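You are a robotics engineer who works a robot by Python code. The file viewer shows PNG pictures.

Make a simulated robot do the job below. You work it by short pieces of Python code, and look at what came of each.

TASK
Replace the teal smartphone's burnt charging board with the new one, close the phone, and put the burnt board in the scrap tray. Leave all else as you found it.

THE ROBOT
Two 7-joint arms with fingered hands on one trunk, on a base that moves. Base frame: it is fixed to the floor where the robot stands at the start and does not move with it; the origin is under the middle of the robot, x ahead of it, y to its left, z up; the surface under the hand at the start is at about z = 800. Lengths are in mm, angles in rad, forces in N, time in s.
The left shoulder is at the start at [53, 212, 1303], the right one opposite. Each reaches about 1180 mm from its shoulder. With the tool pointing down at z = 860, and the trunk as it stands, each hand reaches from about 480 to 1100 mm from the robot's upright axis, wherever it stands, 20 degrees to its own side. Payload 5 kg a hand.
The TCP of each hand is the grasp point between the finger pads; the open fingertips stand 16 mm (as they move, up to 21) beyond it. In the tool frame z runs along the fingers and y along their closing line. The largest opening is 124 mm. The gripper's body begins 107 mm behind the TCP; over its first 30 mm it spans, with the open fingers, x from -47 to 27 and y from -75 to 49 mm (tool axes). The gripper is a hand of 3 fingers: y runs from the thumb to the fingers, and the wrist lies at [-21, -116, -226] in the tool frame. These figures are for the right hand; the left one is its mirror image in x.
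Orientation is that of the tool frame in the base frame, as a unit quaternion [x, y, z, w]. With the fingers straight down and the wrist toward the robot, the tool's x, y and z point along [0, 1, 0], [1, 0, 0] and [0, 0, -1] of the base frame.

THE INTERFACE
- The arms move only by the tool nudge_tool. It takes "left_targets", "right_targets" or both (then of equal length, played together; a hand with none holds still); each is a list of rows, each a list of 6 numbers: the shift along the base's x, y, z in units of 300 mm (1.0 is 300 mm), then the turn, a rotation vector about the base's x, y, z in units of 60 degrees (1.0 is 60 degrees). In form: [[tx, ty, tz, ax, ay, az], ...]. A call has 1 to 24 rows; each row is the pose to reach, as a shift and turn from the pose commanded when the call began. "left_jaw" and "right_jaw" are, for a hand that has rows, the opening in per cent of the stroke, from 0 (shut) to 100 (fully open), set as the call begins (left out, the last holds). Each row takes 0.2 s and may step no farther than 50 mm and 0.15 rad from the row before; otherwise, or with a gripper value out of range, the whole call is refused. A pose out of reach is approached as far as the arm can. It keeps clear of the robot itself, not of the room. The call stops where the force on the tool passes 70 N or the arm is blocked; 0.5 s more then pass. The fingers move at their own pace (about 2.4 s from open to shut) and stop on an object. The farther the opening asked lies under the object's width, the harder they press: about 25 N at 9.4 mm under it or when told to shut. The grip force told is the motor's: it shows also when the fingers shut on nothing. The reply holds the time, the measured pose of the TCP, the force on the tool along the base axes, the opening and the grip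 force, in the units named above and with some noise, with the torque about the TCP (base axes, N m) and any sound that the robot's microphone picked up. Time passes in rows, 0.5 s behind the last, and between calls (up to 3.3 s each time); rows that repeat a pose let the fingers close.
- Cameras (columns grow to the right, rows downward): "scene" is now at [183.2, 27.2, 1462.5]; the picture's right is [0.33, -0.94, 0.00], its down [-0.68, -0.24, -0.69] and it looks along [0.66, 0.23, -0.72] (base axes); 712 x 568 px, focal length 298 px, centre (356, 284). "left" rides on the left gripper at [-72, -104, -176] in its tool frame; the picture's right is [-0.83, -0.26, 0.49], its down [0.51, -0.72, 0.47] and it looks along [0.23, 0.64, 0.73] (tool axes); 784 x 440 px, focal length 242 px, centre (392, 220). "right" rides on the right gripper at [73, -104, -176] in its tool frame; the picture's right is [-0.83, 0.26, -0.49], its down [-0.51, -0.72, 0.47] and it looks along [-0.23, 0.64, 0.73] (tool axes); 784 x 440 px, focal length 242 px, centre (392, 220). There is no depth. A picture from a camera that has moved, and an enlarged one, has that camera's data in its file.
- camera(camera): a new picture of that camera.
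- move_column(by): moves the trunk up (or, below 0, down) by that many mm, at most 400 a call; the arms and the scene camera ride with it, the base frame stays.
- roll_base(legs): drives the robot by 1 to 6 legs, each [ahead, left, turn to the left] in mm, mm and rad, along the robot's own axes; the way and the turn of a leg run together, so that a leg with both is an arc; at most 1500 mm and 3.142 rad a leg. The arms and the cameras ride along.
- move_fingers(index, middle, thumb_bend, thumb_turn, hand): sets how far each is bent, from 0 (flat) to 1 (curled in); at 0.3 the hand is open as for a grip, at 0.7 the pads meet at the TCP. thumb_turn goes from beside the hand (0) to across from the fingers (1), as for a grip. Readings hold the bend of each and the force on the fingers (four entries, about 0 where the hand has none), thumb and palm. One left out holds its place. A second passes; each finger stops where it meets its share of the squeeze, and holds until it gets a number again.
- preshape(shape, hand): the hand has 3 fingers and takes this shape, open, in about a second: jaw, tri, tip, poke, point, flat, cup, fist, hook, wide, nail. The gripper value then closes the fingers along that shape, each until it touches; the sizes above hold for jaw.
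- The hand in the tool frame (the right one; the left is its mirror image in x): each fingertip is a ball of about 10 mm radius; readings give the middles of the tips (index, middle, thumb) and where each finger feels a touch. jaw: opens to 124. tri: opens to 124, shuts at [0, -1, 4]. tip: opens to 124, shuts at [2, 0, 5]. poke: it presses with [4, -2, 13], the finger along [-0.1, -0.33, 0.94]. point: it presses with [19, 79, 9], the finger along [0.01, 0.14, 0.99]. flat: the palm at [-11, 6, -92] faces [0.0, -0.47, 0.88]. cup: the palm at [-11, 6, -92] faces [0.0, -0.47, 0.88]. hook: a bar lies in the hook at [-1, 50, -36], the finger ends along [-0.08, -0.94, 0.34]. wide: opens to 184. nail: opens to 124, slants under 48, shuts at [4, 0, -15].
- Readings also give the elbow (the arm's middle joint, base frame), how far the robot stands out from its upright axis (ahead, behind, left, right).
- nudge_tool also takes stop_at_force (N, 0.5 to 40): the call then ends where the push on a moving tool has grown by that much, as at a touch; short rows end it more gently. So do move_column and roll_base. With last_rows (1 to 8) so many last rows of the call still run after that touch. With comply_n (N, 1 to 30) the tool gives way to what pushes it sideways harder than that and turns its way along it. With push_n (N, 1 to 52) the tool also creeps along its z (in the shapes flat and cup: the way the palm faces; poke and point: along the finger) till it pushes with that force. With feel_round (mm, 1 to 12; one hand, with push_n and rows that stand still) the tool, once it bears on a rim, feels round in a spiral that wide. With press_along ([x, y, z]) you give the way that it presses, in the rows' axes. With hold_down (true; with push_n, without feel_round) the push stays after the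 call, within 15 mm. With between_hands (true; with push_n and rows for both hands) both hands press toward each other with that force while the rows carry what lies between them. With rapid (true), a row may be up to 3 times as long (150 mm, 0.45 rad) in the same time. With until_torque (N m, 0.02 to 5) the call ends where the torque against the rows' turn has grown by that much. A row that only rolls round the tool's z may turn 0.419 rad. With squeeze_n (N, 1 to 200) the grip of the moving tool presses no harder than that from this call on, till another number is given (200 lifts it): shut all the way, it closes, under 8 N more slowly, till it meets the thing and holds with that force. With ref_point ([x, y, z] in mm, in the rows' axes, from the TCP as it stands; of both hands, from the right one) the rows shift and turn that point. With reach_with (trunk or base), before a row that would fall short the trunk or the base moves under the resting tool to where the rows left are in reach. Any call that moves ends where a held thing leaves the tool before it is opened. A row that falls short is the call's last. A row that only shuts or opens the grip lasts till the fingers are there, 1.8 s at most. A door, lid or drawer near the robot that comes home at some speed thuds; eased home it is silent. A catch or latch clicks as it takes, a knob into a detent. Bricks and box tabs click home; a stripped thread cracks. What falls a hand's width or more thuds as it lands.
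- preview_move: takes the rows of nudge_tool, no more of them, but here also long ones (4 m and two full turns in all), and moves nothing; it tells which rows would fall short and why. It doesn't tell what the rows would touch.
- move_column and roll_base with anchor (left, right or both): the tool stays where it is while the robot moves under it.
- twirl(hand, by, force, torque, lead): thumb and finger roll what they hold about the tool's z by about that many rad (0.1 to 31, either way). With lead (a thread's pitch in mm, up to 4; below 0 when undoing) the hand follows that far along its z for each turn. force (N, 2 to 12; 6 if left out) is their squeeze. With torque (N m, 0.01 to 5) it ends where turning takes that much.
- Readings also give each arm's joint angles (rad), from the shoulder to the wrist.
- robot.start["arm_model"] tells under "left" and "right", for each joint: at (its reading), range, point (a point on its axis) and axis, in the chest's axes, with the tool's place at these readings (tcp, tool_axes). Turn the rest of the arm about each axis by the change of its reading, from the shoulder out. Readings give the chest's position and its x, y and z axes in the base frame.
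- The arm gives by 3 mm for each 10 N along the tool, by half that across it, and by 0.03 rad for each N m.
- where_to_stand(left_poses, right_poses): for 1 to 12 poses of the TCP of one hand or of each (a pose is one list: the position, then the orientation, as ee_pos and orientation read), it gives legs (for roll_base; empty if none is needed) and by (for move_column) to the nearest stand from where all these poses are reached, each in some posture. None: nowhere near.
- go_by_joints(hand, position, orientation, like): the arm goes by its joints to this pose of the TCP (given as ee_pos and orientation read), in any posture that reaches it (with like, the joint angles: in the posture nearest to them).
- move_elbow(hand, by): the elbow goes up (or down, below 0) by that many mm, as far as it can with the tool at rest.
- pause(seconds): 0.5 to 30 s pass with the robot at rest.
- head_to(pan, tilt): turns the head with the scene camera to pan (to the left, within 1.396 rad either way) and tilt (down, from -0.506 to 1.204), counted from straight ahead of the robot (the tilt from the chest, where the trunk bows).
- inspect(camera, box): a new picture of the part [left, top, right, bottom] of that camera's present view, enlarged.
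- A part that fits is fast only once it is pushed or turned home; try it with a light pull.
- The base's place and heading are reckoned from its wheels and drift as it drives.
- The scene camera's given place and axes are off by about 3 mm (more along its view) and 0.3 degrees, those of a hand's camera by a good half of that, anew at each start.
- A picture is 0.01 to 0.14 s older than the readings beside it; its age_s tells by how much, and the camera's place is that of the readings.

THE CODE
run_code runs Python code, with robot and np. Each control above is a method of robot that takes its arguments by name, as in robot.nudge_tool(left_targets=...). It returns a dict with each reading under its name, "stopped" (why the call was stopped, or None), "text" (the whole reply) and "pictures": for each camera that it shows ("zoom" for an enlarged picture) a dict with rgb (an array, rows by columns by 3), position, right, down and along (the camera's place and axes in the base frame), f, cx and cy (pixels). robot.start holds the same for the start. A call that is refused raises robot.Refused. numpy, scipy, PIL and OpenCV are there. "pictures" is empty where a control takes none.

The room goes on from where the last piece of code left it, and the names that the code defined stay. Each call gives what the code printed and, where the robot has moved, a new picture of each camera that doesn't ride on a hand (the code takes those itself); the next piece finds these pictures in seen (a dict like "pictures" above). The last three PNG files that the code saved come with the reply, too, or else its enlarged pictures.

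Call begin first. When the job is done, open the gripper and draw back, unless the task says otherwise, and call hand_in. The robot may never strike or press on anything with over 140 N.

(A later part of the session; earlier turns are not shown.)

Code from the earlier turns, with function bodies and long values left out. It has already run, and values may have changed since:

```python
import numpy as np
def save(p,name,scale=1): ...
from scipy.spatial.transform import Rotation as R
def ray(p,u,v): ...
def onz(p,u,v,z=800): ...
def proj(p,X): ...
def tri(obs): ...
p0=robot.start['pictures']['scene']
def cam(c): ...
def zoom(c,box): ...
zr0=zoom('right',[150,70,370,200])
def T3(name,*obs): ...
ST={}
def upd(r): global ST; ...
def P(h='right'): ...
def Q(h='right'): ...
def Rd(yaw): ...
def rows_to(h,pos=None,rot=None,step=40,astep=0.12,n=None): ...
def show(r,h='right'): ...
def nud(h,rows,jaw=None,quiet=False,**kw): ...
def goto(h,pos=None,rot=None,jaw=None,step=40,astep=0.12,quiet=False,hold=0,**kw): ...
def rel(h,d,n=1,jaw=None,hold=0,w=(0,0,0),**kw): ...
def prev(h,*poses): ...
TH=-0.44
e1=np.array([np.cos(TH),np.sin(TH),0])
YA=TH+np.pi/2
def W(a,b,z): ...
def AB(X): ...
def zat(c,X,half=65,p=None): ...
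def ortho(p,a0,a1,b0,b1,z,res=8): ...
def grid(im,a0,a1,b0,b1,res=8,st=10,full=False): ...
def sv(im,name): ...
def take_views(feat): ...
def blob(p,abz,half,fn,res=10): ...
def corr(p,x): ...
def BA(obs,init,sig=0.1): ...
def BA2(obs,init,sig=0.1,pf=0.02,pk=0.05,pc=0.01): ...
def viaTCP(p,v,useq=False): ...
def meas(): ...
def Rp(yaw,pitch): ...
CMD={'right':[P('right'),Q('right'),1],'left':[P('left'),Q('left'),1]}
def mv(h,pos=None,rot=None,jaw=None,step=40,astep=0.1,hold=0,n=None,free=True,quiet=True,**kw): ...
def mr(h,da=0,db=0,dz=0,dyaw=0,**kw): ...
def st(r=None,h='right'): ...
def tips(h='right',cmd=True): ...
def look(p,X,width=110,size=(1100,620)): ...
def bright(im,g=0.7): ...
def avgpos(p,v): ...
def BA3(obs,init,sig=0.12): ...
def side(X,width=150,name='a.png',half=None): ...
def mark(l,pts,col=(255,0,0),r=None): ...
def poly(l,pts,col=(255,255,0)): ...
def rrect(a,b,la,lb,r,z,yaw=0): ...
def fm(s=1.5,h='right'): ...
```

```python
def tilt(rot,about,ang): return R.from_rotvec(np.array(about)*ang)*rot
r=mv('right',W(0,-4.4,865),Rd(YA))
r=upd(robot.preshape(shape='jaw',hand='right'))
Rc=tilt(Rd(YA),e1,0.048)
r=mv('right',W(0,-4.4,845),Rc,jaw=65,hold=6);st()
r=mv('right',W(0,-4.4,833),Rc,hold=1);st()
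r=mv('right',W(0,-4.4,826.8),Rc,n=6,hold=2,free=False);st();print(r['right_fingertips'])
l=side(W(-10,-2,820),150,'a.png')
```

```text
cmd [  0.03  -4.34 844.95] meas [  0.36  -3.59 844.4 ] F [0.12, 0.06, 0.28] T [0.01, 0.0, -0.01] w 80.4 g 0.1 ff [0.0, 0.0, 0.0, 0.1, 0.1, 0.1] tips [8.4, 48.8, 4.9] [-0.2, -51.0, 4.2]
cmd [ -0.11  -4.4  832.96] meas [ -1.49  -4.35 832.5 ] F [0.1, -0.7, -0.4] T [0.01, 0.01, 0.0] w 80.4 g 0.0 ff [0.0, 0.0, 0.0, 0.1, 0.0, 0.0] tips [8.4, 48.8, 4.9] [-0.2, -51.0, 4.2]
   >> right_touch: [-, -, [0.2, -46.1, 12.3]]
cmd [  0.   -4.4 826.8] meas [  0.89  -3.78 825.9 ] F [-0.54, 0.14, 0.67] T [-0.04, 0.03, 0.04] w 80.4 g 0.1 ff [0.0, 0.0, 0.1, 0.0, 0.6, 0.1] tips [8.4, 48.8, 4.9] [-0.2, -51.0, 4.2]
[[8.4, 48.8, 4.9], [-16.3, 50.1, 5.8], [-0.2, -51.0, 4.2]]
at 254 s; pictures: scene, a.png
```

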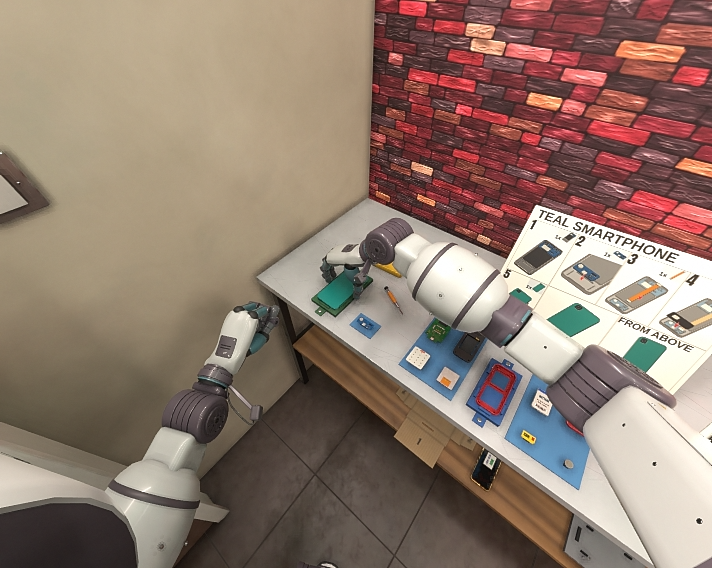

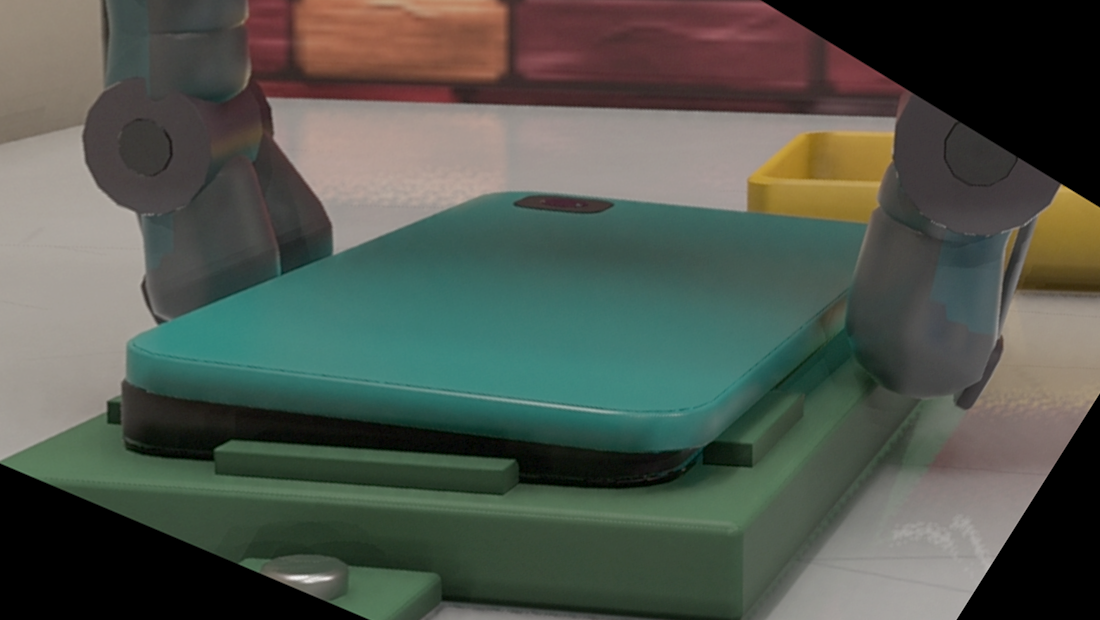

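```python
r=mr('right',dz=-0.3,jaw=45,hold=6,free=False,squeeze_n=10);st();print(r['right_fingertips'])
l=side(W(-10,-2,820),150,'a.png')
for i in range(2):
    r=mr('right',dz=1.5,hold=1,free=False);st()
l=side(W(-10,-2,820),150,'b.png')
```

```text
>> right_touch: [[8.3, 33.9, 6.4], [-16.1, 34.7, 5.7], [0.3, -39.9, 6.1]]
cmd [  0.   -4.4 826.5] meas [ -0.11  -4.69 827.5 ] F [0.89, 1.49, 2.34] T [-0.03, 0.02, 0.01] w 67.2 g 9.8 ff [5.9, 3.7, 0.0, 0.1, 8.6, 0.0] tips [7.8, 41.8, 4.7] [0.0, -47.1, 3.8]
[[7.8, 41.8, 4.7], [-16.6, 42.2, 5.3], [0.0, -47.1, 3.8]]
   >> right_touch: [[8.5, 35.0, 4.1], [-15.7, 35.2, 6.0], [0.2, -39.1, 4.9]]
cmd [  0.   -4.4 828. ] meas [  0.03  -4.3  828.2 ] F [0.2, 2.3, 1.0] T [0.03, -0.04, 0.02] w 67.1 g 10.0 ff [6.1, 3.4, 0.0, 0.1, 8.0, 0.0] tips [7.8, 41.8, 4.7] [0.0, -47.1, 3.8]
   >> right_touch: [[8.0, 33.8, 4.7], [-15.7, 34.5, 5.6], [-0.4, -38.1, 4.8]]
cmd [  0.   -4.4 829.5] meas [ -0.2   -4.74 827.5 ] F [0.1, -0.2, -0.1] T [0.0, 0.0, 0.01] w 67.0 g 10.1 ff [5.6, 2.9, 0.0, 0.1, 8.3, 0.0] tips [7.8, 41.8, 4.7] [0.0, -47.1, 3.8]
at 257 s; pictures: scene, a.png, b.png
```

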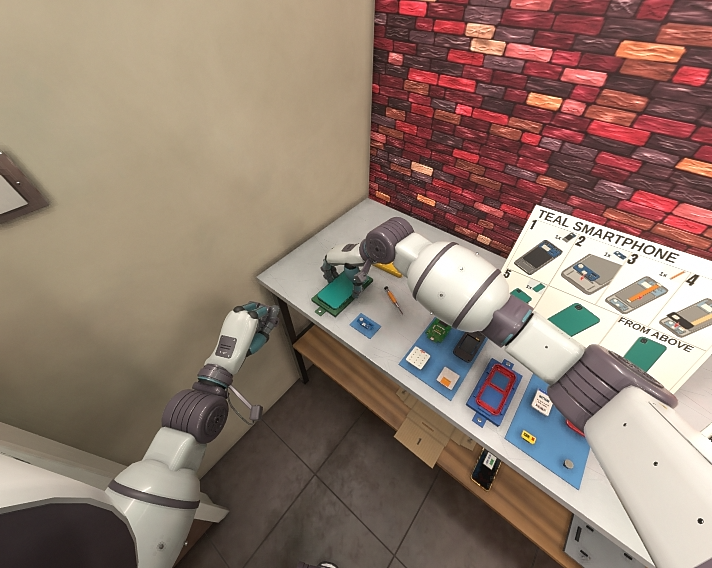

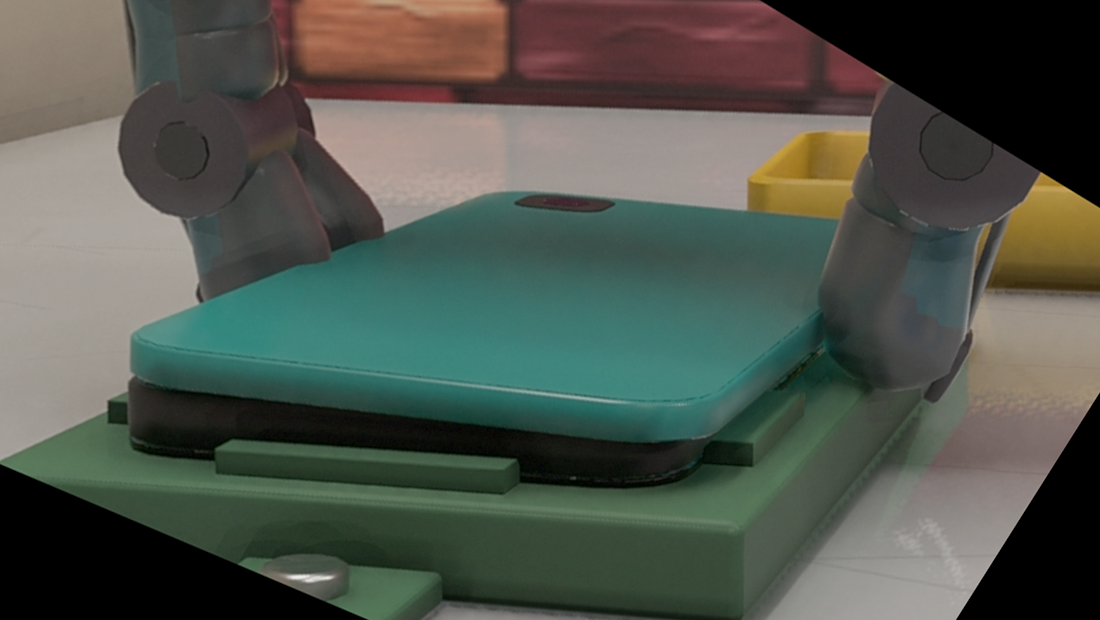

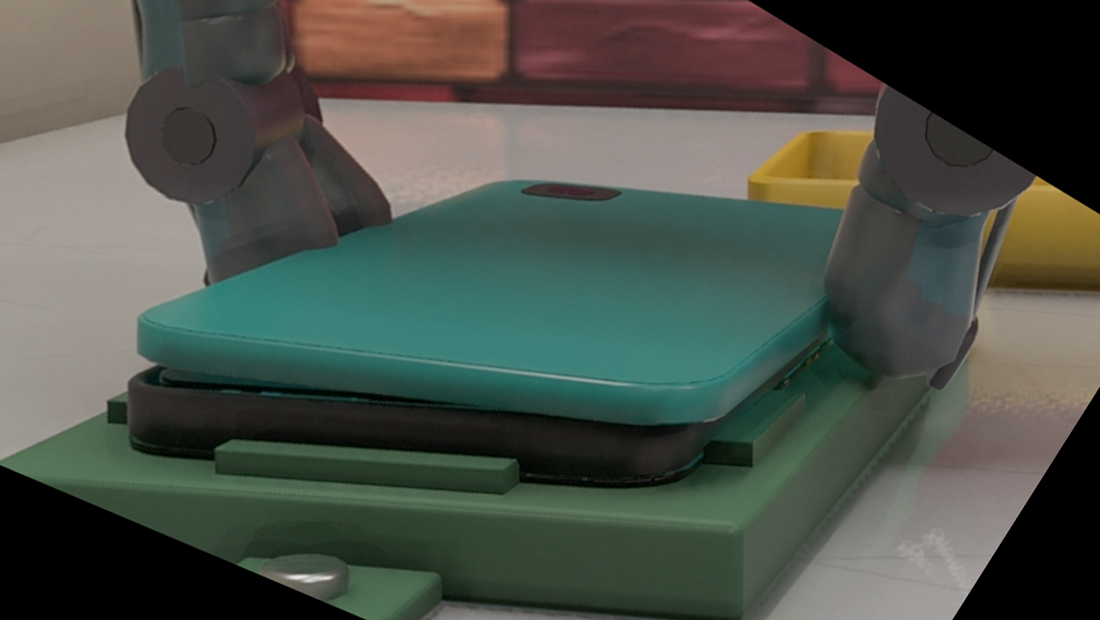

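```python
r=mr('right',dz=4,n=3,hold=1,free=False);st()
l=side(W(-10,-2,820),150,'a.png')
for i in range(3):
    r=upd(robot.pause(seconds=1.0));print(r['right_touch'],r['right_grasp_force'],r['right_gripper_width'],r['stopped'])
l=side(W(-10,-2,820),150,'b.png')
```

```text
>> right_touch: [[7.9, 34.1, 4.9], [-16.2, 34.6, 5.4], [0.1, -39.0, 3.6]]
cmd [  0.   -4.4 833.5] meas [  0.9   -3.56 833.2 ] F [-0.3, -0.7, -0.3] T [-0.01, -0.03, -0.01] w 67.0 g 10.2 ff [5.3, 2.8, 0.1, 0.1, 8.4, 0.0] tips [7.8, 41.8, 4.7] [0.0, -47.1, 3.8]
[[8.0, 33.6, 5.7], [-16.2, 34.5, 4.9], [0.3, -39.5, 4.3]] 9.8 66.4 None
[[7.7, 33.6, 4.8], [-15.8, 34.0, 5.3], [-0.4, -38.7, 2.2]] 10.0 65.9 None
[[8.4, 34.6, 4.5], [-15.0, 34.1, 4.7], [-0.2, -38.3, 3.4]] 9.8 65.9 None
at 261 s; pictures: scene, a.png, b.png
```

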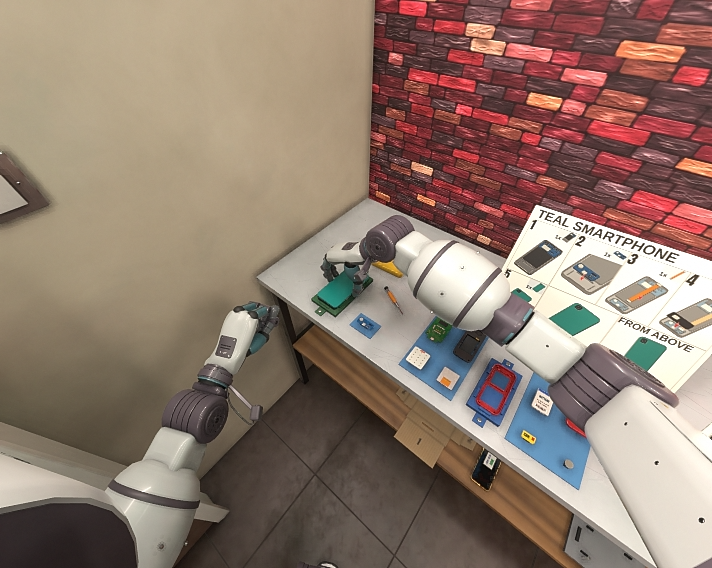

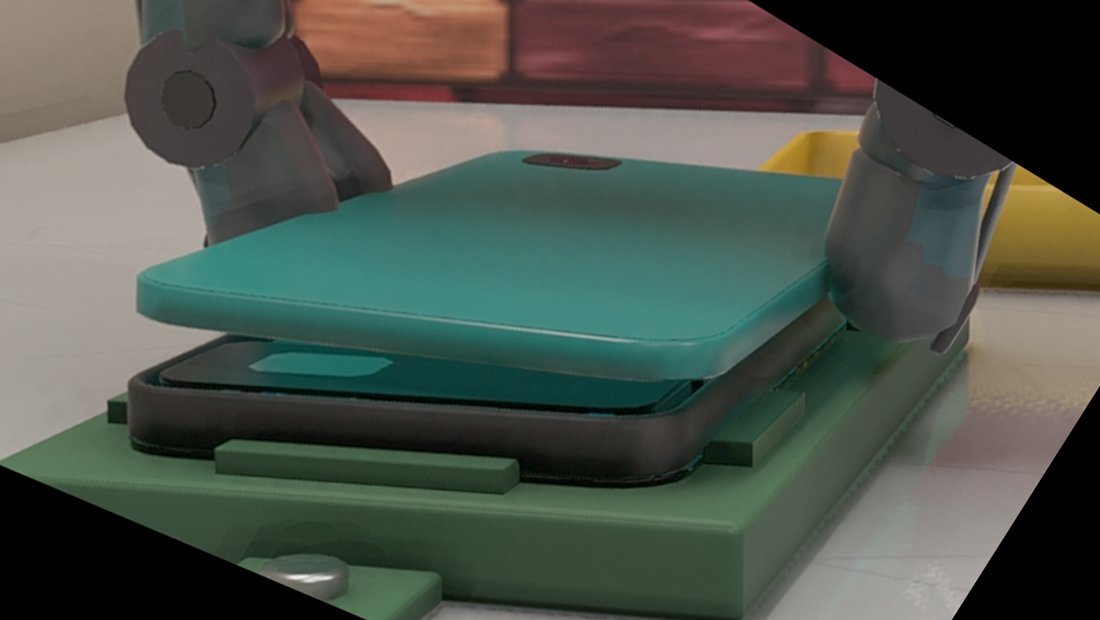

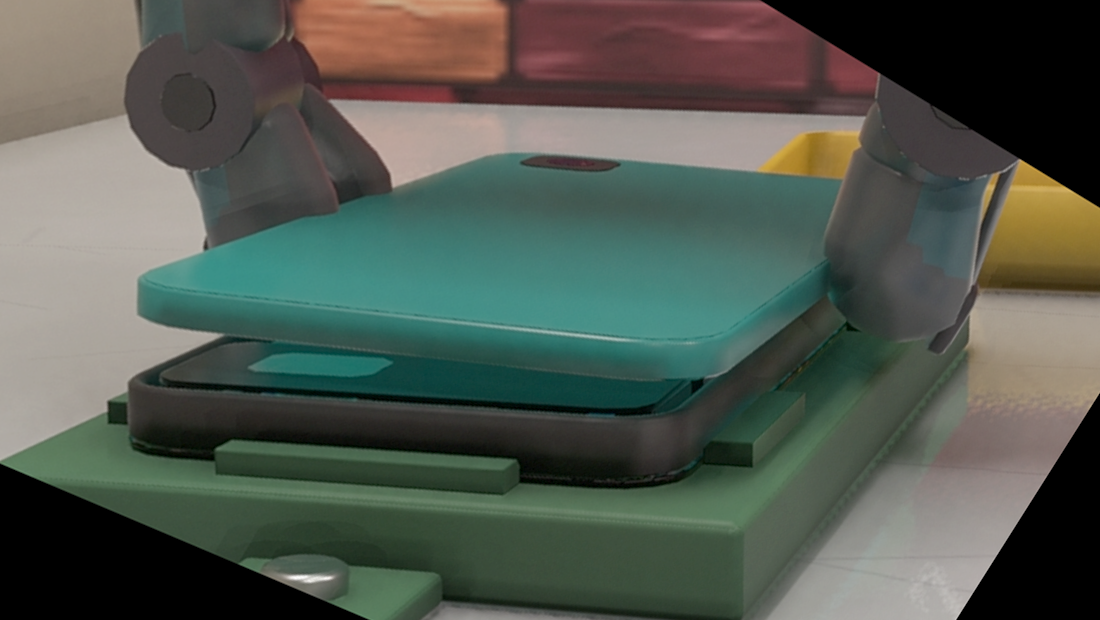

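```python
pr0=dict(position=np.array([496.5,39.6,1125.2]),right=zr0['right'],down=zr0['down'],along=zr0['along'],f=242,cx=392,cy=220)
X,e=tri([(p0,541,205),(pr0,569,108)]);print(AB(X),e)
for uv in [(479,313),(668,401)]: print(AB(onz(seen['scene'],*uv,z=800)))
Rt=R.from_euler('z',0.075)*tilt(Rd(YA),e1,-0.052)
prev('right',(W(179,-18,845),Rt))
r=mr('right',dz=12,n=4);st()
r=mv('right',W(90,-10,845),R.from_euler('z',0.03)*Rd(YA),step=12);st()
r=mv('right',W(179,-18,842),Rt,step=12,hold=1);st();print(AB(r['right_elbow']))
l=side(W(170,-35,820),170,'a.png')
p=cam('right');zz=zat('right',W(170,-30,820),200,p);save(zz,'b.png',1.5)
```

```text
[ 301.3  -330.58 1067.34] [array([0.8, 1. ]), array([-0.2, -2. ])]
[ 168.59 -342.04  800.  ]
[ 209.11 -761.05  800.  ]
every row is in reach
right fingertips at the last pose, as now bent (base frame): [[976.0, 183.0, 838.0], [999.0, 175.0, 838.0], [953.0, 98.0, 845.0]]
   >> right_touch: [[7.9, 33.8, 4.6], [-16.3, 33.8, 5.4], [0.2, -39.7, 2.9]]
cmd [ -0.    -4.4  845.58] meas [ -0.02  -4.43 846.5 ] F [0.0, 0.0, 0.8] T [-0.01, 0.03, 0.01] w 65.8 g 10.1 ff [5.8, 3.4, 0.0, 0.0, 9.1, 0.1] tips [7.8, 41.8, 4.7] [-0.5, -47.2, 2.7]
   >> right_touch: [[8.3, 34.0, 4.6], [-14.9, 34.2, 4.8], [-0.5, -39.0, 3.3]]
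cmd [ 90.01 -10.01 844.82] meas [ 90.08 -10.09 842.7 ] F [-1.1, -0.7, 1.0] T [-0.01, 0.03, -0.01] w 65.8 g 9.8 ff [5.8, 3.3, 0.0, 0.0, 9.1, 0.0] tips [7.8, 41.8, 4.7] [-0.5, -47.2, 2.7]
   >> right_touch: [[8.1, 33.4, 4.3], [-15.4, 34.7, 5.1], [-0.1, -38.6, 4.0]]
cmd [178.98 -18.01 841.88] meas [178.73 -18.09 840.4 ] F [-0.1, -0.2, 0.6] T [0.0, -0.04, 0.02] w 65.8 g 9.9 ff [5.8, 3.4, 0.0, 0.0, 9.1, 0.0] tips [7.8, 41.8, 4.7] [-0.5, -47.2, 2.7]
[ -18.51 -499.02 1098.7 ]
at 267 s; pictures: scene, a.png, b.png
```

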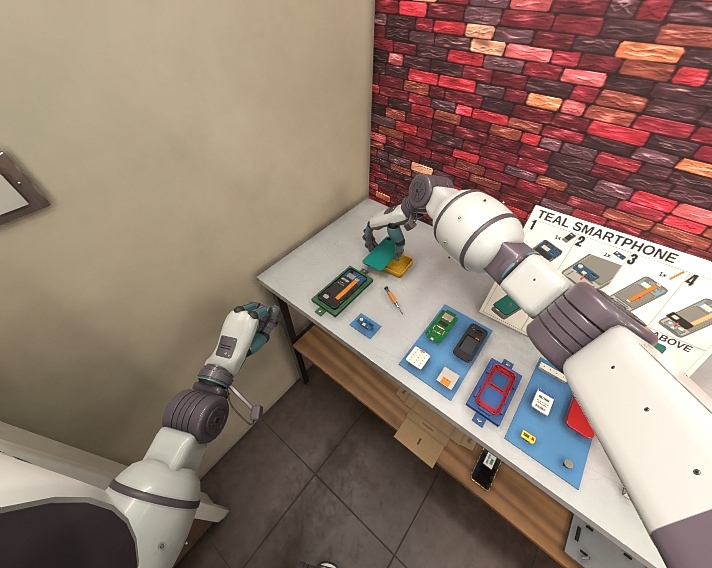

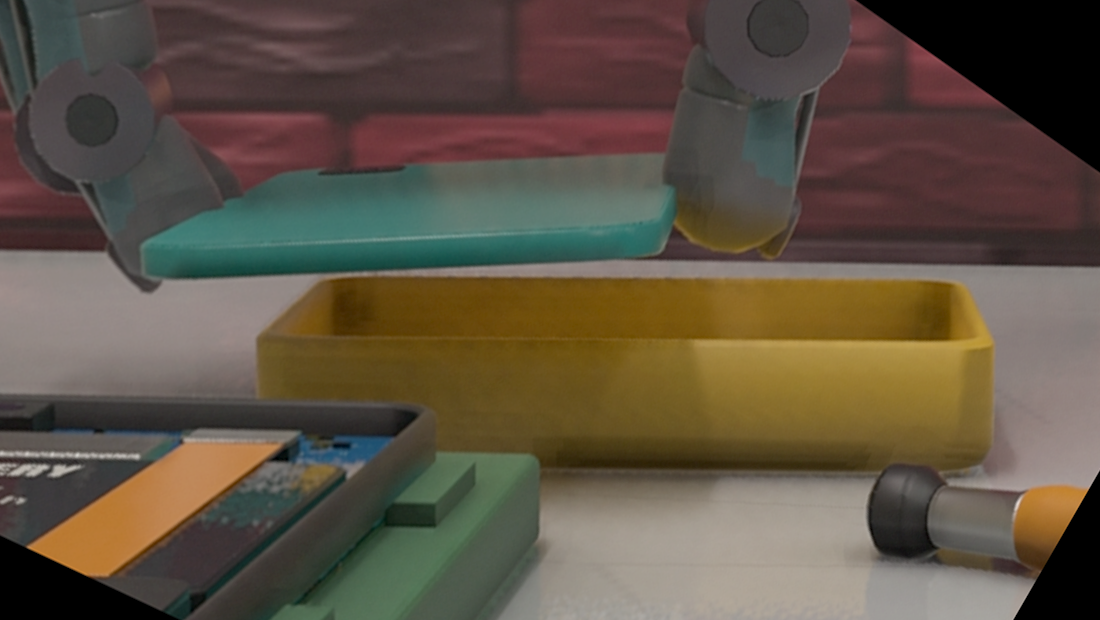

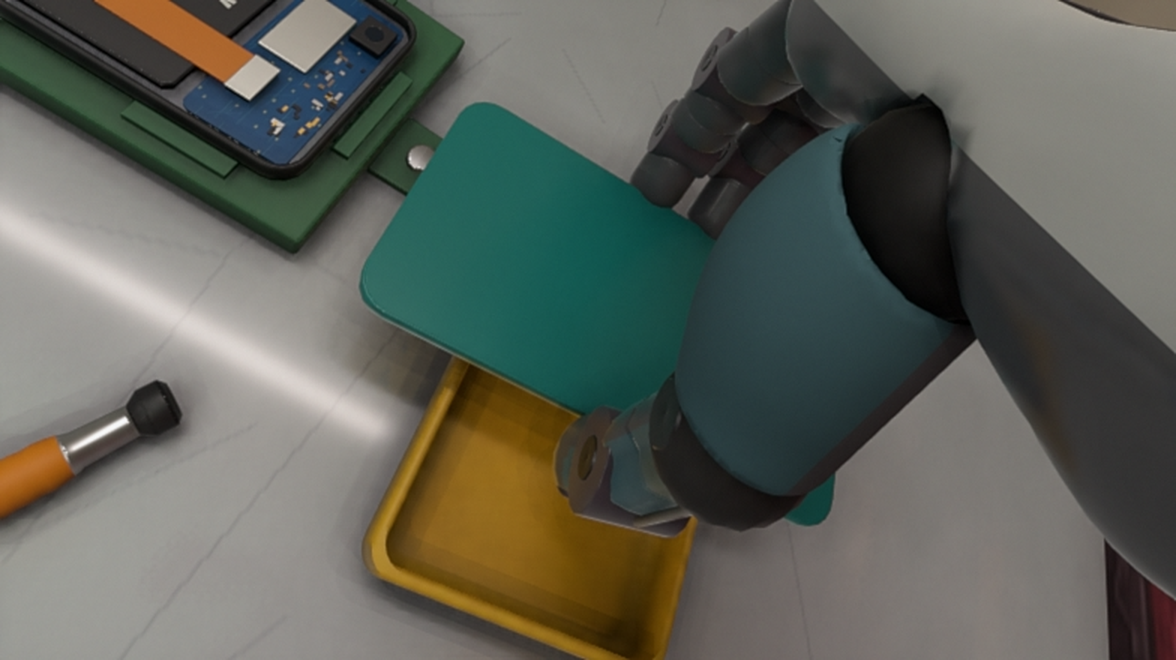

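```python
r=mr('right',dz=-11,n=4,hold=1);st()
r=mr('right',dz=-7,n=14,hold=1,stop_at_force=1.5,free=False);st()
l=side(W(170,-35,820),170,'a.png')
```

```text
>> right_touch: [[7.8, 33.8, 4.7], [-16.3, 34.0, 4.8], [-0.1, -38.7, 3.4]]
cmd [179.03 -18.11 830.77] meas [179.64 -19.32 829.5 ] F [-0.3, 0.1, -0.5] T [-0.01, 0.01, 0.04] w 65.8 g 10.0 ff [5.8, 3.4, 0.1, 0.0, 9.1, 0.0] tips [7.8, 41.8, 4.7] [-0.5, -47.2, 2.7]
t 270.9 stop: stopped in row 12 (right hand): the force on the tool changed by as much as was asked; the commanded pose now lies on the row's line, as far along as the tool got | ee_pos=[971.0, 141.6, 825.7] orientation=[0.179, 0.983, -0.025, -0.005] wrist_force=[-0.2, -1.3, 0.2] ft_torque=[-0.05, 0.02, -0.01] gripper_width=66.3 grasp_force=10.1 finger forces=[5.8, 3.3, 0.0, 0.1, 9.3, 0.0] fingertips=[[8.0, 40.4, 5.2], [-14.3, 41.0, 4.7], [0.0, -47.3, 4.2]]
   >> right_touch: [[8.2, 33.7, 5.0], [-14.6, 33.7, 5.6], [0.1, -39.9, 4.1]]
   >> right joints allow a turn about the tool's z of: [2.443, -0.524]
   >> stopped in row 12 (right hand): the force on the tool changed by as much as was asked; the commanded pose now lies on the row's line, as far along as the tool got
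cmd [180.02 -18.48 825.7 ] meas [180.02 -18.48 825.7 ] F [-0.2, -1.3, 0.2] T [-0.05, 0.02, -0.01] w 66.3 g 10.1 ff [5.8, 3.3, 0.0, 0.1, 9.3, 0.0] tips [8.0, 40.4, 5.2] [0.0, -47.3, 4.2]
at 271 s; pictures: scene, a.png
```

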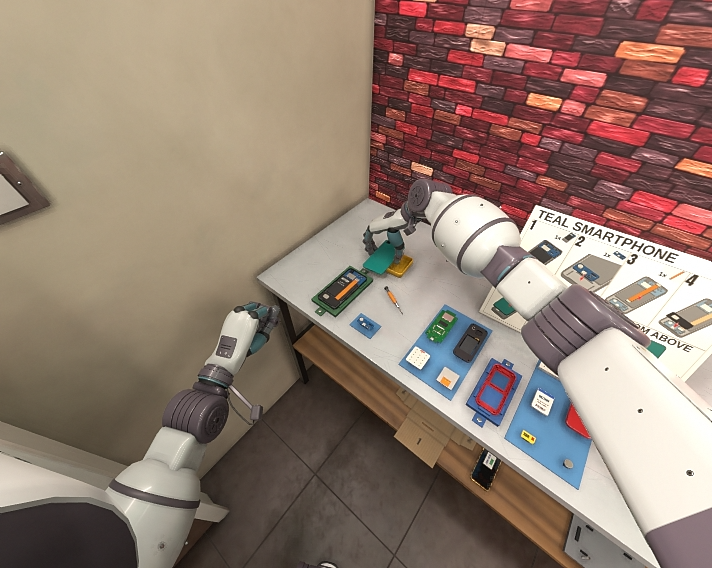

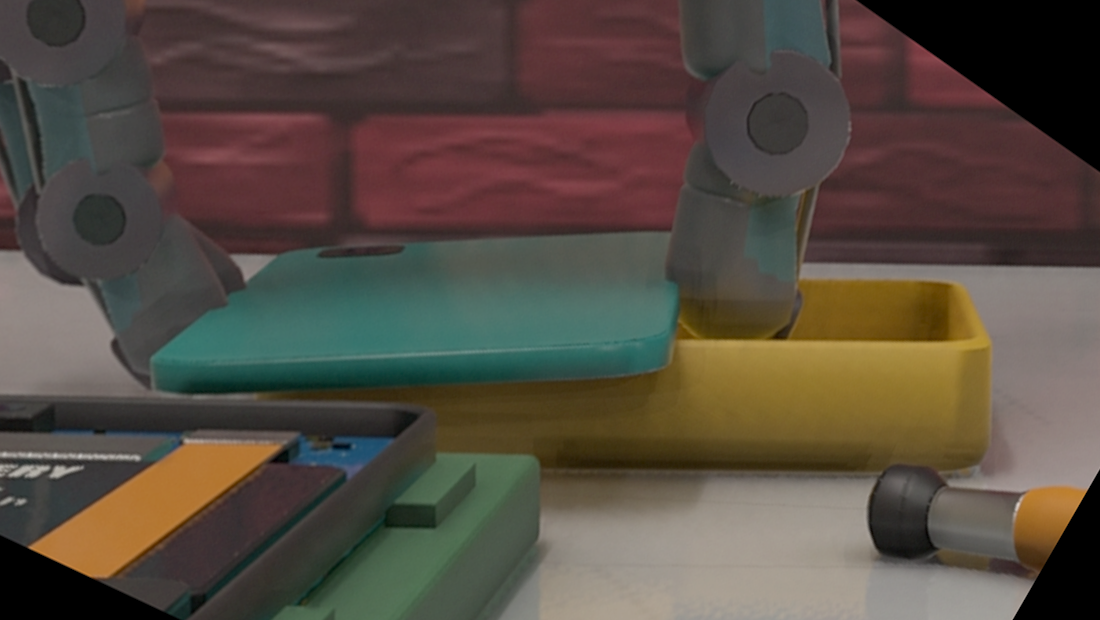

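```python
cover_park=[CMD['right'][0].copy(),CMD['right'][1]]
r=mr('right',jaw=66,hold=5,free=False);st()
l=side(W(170,-35,820),170,'a.png');l_cover_park=l
r=mr('right',dz=50,n=4)
r=mv('right',W(60,-60,900),Rd(TH+0.7))
r=mv('right',W(0,-90,880),Rd(TH),hold=2);st()
p=cam('right');zA=zat('right',W(0,-2,818),150,p)
sv(grid(bright(ortho(zA,-85,85,-45,40,819.5,6)),-85,85,-45,40,6),'b.png')
zB=zat('right',W(-55,-2,818),65,p)
sv(grid(bright(ortho(zB,-82,-25,-42,38,819.5,13)),-82,-25,-42,38,13,5),'c.png')
```

```text
cmd [180.02 -18.48 825.7 ] meas [180.02 -18.48 825.5 ] F [0.12, 0.08, 0.01] T [0.02, -0.02, -0.02] w 82.1 g 0.0 ff [0.1, 0.0, 0.0, 0.0, 0.0, 0.0] tips [9.2, 50.2, 5.3] [0.5, -53.0, 4.9]
cmd [  0.26 -89.5  880.5 ] meas [  0.77 -88.5  881.5 ] F [-0.74, -0.42, 0.23] T [0.0, -0.02, -0.01] w 82.1 g 0.1 ff [0.0, 0.0, 0.0, 0.1, 0.0, 0.0] tips [8.1, 50.0, 4.5] [0.5, -53.0, 4.9]
at 279 s; pictures: scene, a.png, b.png, c.png
```

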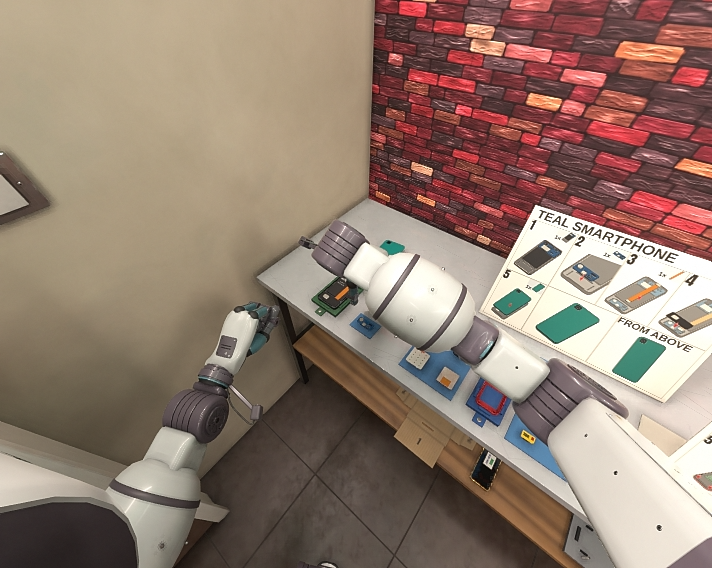

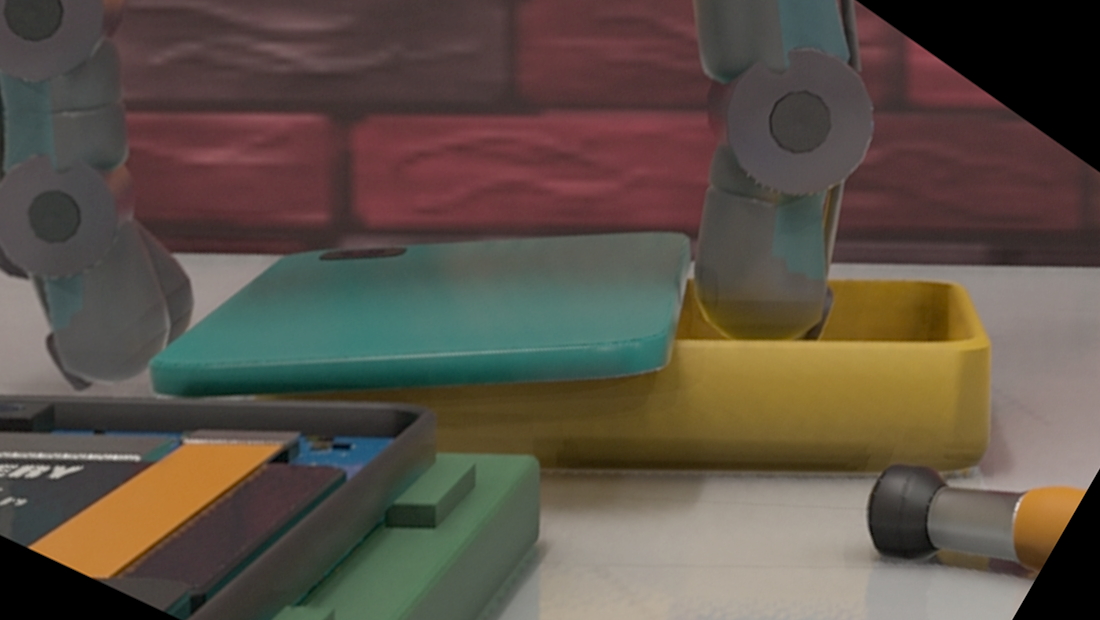

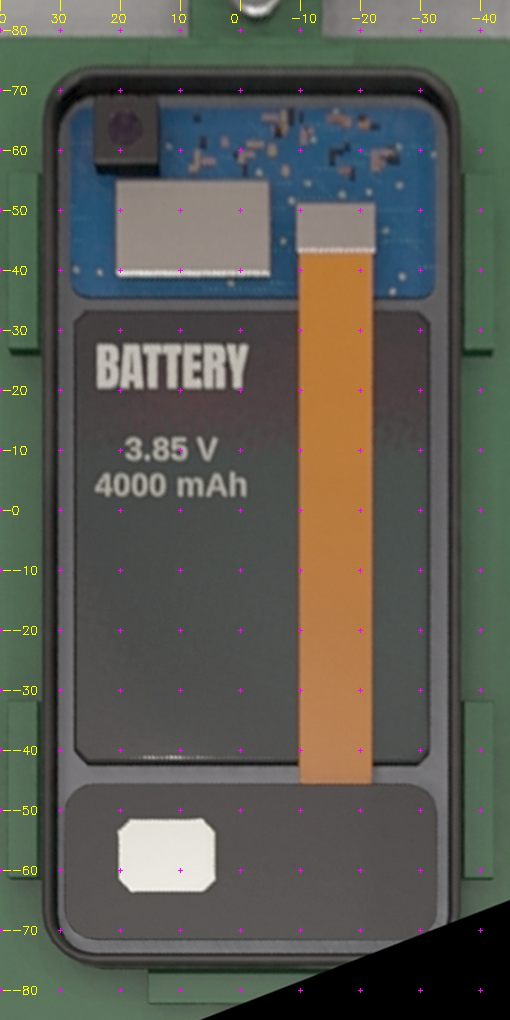

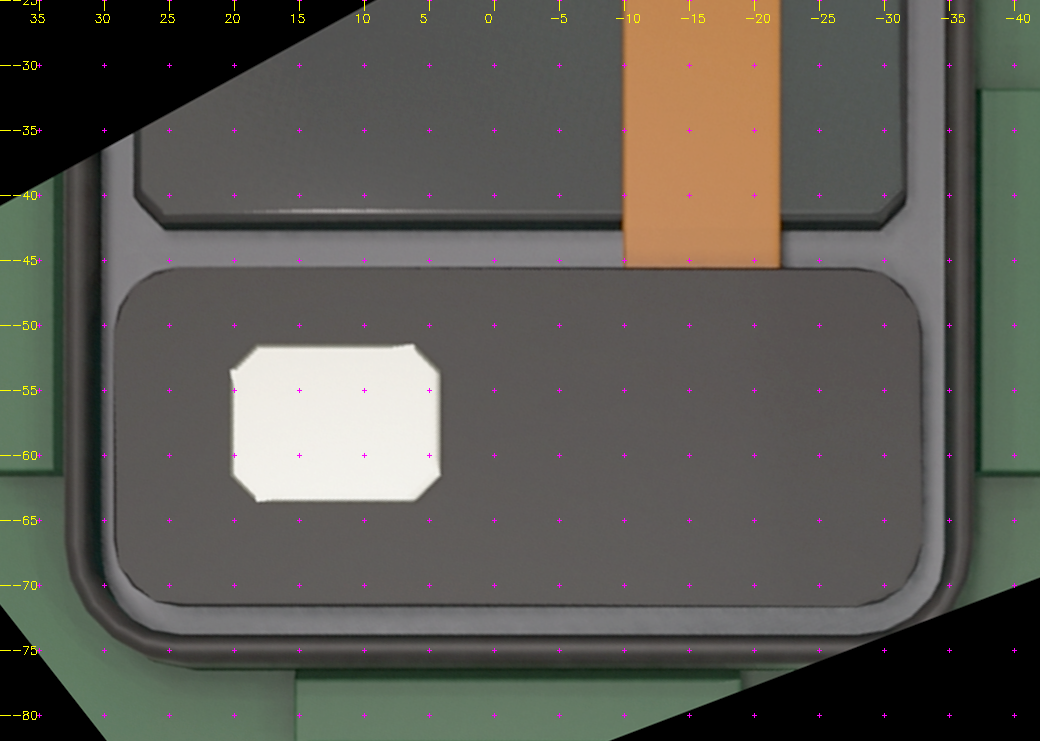

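```python
l=side(W(-58,-2,818),90,'a.png')
l2=side(W(0,-12,818),100,'b.png')
r=mv('right',W(25,10,860),Rd(YA),hold=2);st()
p=cam('right');zC=zat('right',W(-52,-8,818),70,p);save(dict(rgb=bright(zC['rgb'])),'c.png',1.5)
```

```text
cmd [ 25.15  10.1  859.92] meas [ 25.61  10.4  859.7 ] F [0.0, 0.12, -0.03] T [0.0, -0.01, -0.01] w 82.1 g 0.1 ff [0.0, 0.0, 0.0, 0.0, 0.0, 0.1] tips [8.1, 50.0, 4.5] [0.5, -53.0, 4.9]
at 283 s; pictures: scene, a.png, b.png, c.png
```

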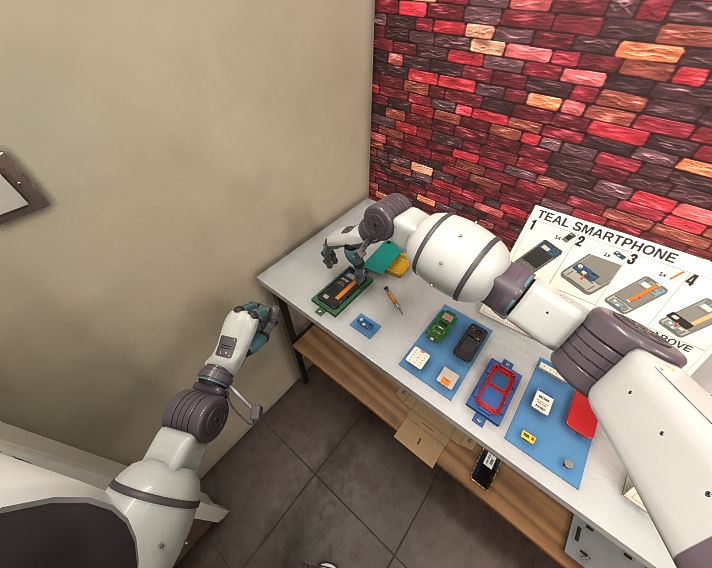

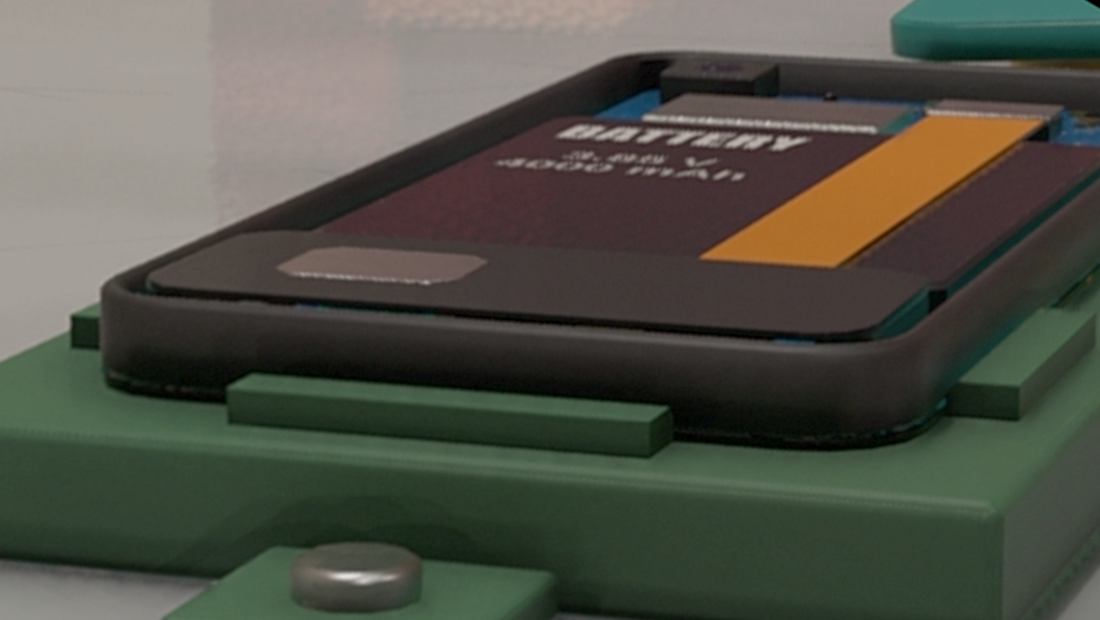

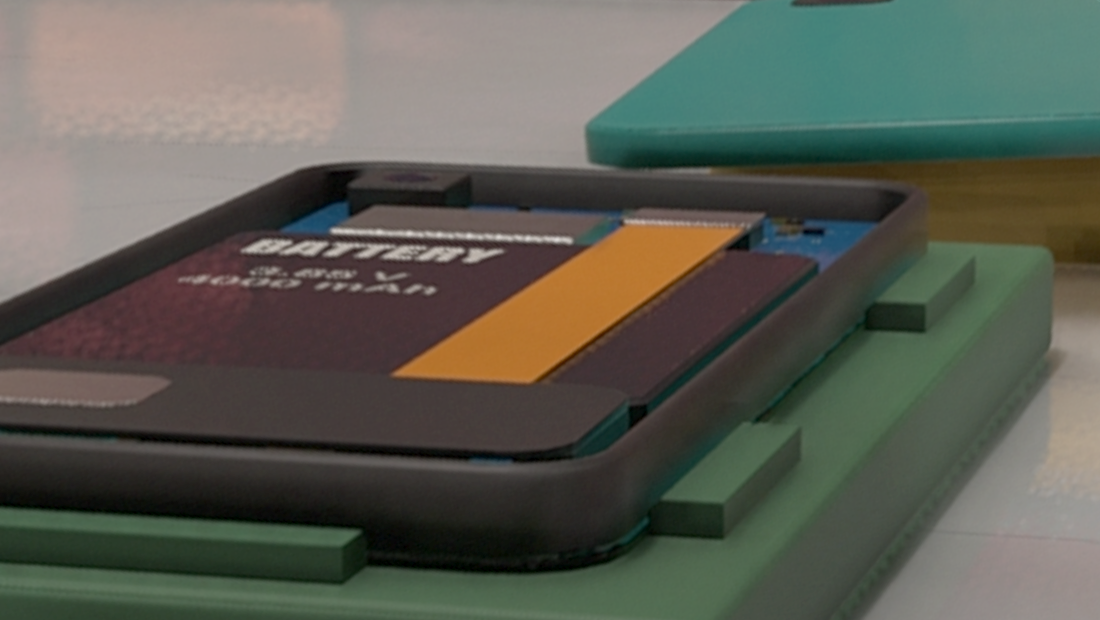

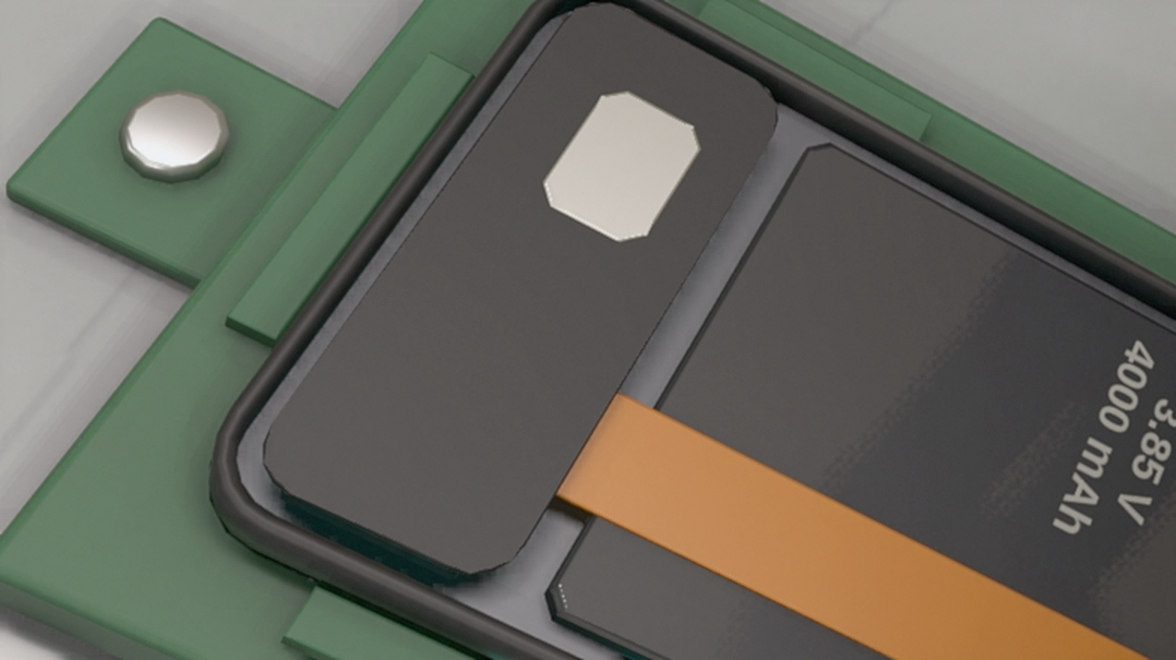

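```python
r=mv('right',W(-140,-111,875),Rd(YA))
r=upd(robot.preshape(shape='nail',hand='right'))
prof={};ims=[]
for j in [30,24,17,11]:
    r=mr('right',jaw=j,hold=8);t=tips();print(j,r['right_gripper_width'],r['right_fingertips'][0],r['right_fingertips'][2],r['right_bend'])
    l=side(CMD['right'][0]+[0,0,14],100,None);prof[j]=(l,t,r['right_fingertips'])
    q=dict(l);q['rgb']=bright(l['rgb']);mark(q,t,r=10);mark(q,[CMD['right'][0]],col=(0,255,0))
    ims.append(q['rgb'][100:500])
sv(np.vstack(ims[:2]),'a.png');sv(np.vstack(ims[2:]),'b.png')
```

```text
30 37.9 [3.9, 29.3, -14.7] [2.9, -30.4, -15.9] [0.69, 0.93, 0.5, 1.0]
24 29.3 [4.1, 25.3, -14.5] [2.7, -26.3, -15.4] [0.71, 0.93, 0.5, 1.0]
17 20.7 [5.3, 20.3, -15.2] [3.1, -21.7, -17.4] [0.72, 0.93, 0.5, 1.0]
11 13.0 [5.2, 15.7, -14.2] [2.9, -17.5, -16.0] [0.73, 0.93, 0.5, 1.0]
at 297 s; pictures: scene, a.png, b.png
```

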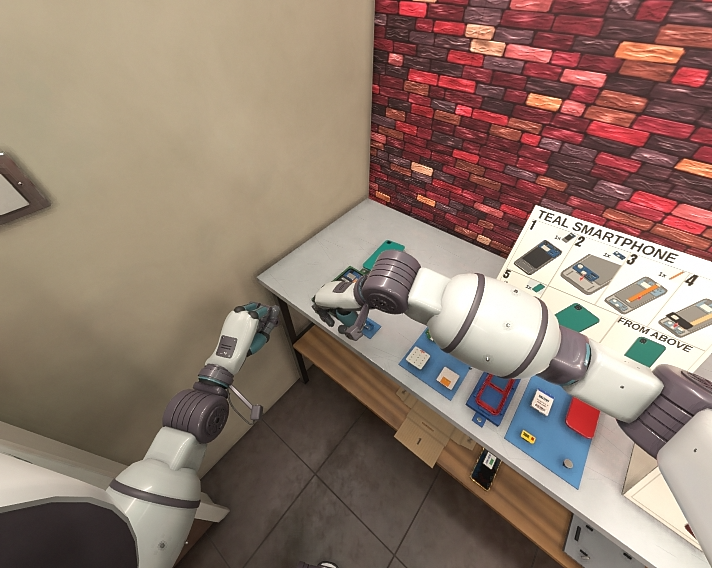

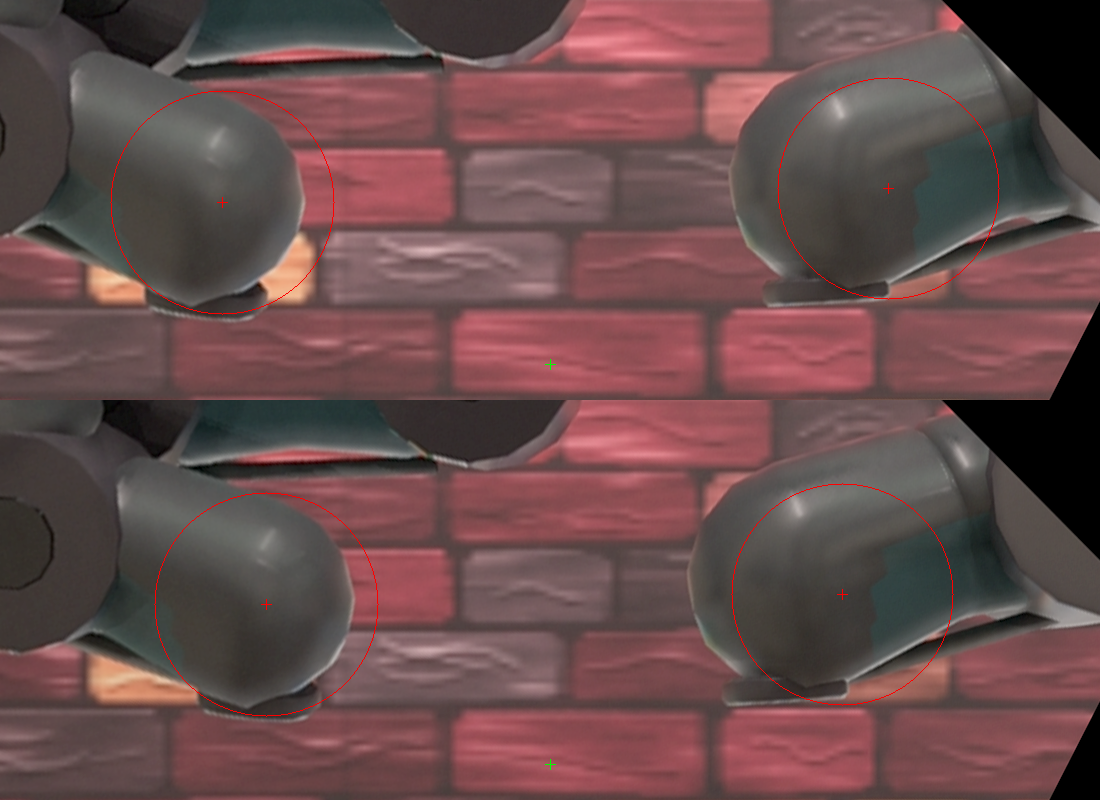

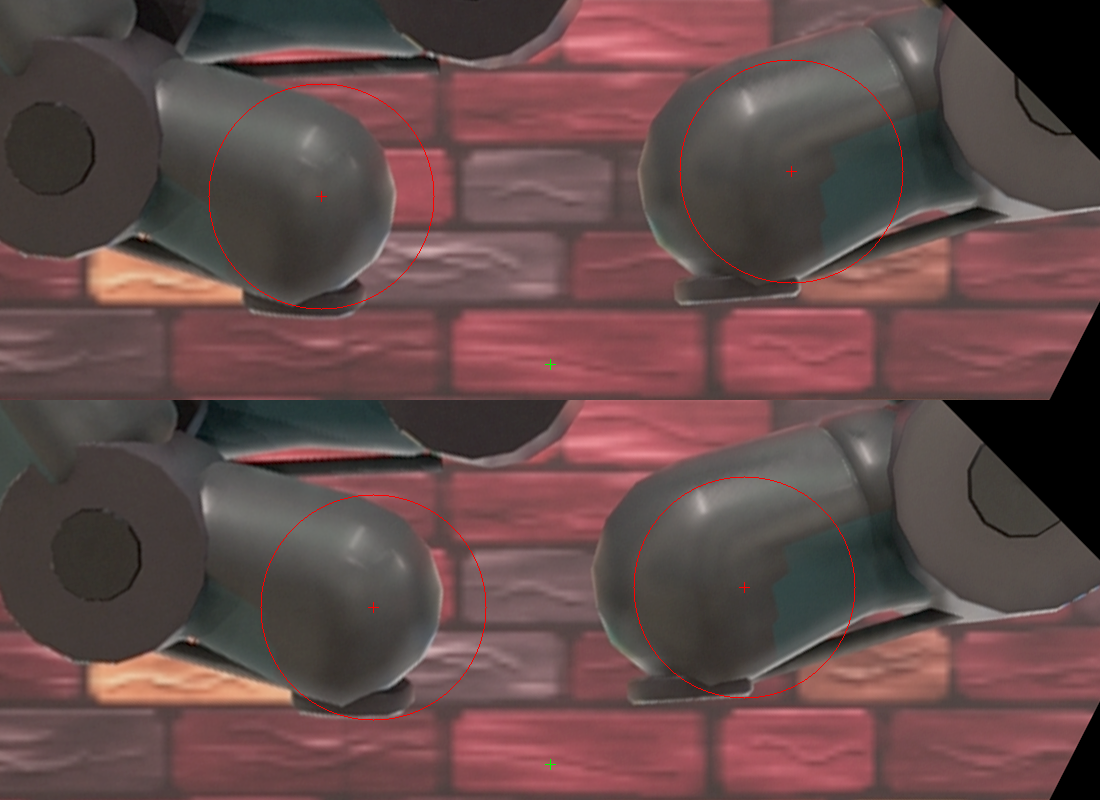

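```python
r=mv('right',W(-60,-111,900),Rd(YA))
lR=side(W(-55,-28,818),40,'a.png',half=40)
lL=side(W(-55,18,818),40,'b.png',half=40)
sv(np.hstack([grid(bright(ortho(zB,-80,-35,-40,-5,819.5,16)),-80,-35,-40,-5,16,5),grid(bright(ortho(zC,-80,-35,-40,-5,819.5,16)),-80,-35,-40,-5,16,5)]),'c.png')
print(AB(zB['position']),AB(zC['position']),AB(lR['position']))
```

```text
[-104.01  -17.36 1058.  ] [ -48.74  -95.56 1036.  ] [-371.01 -111.11  887.8 ]
at 298 s; pictures: scene, a.png, b.png, c.png
```

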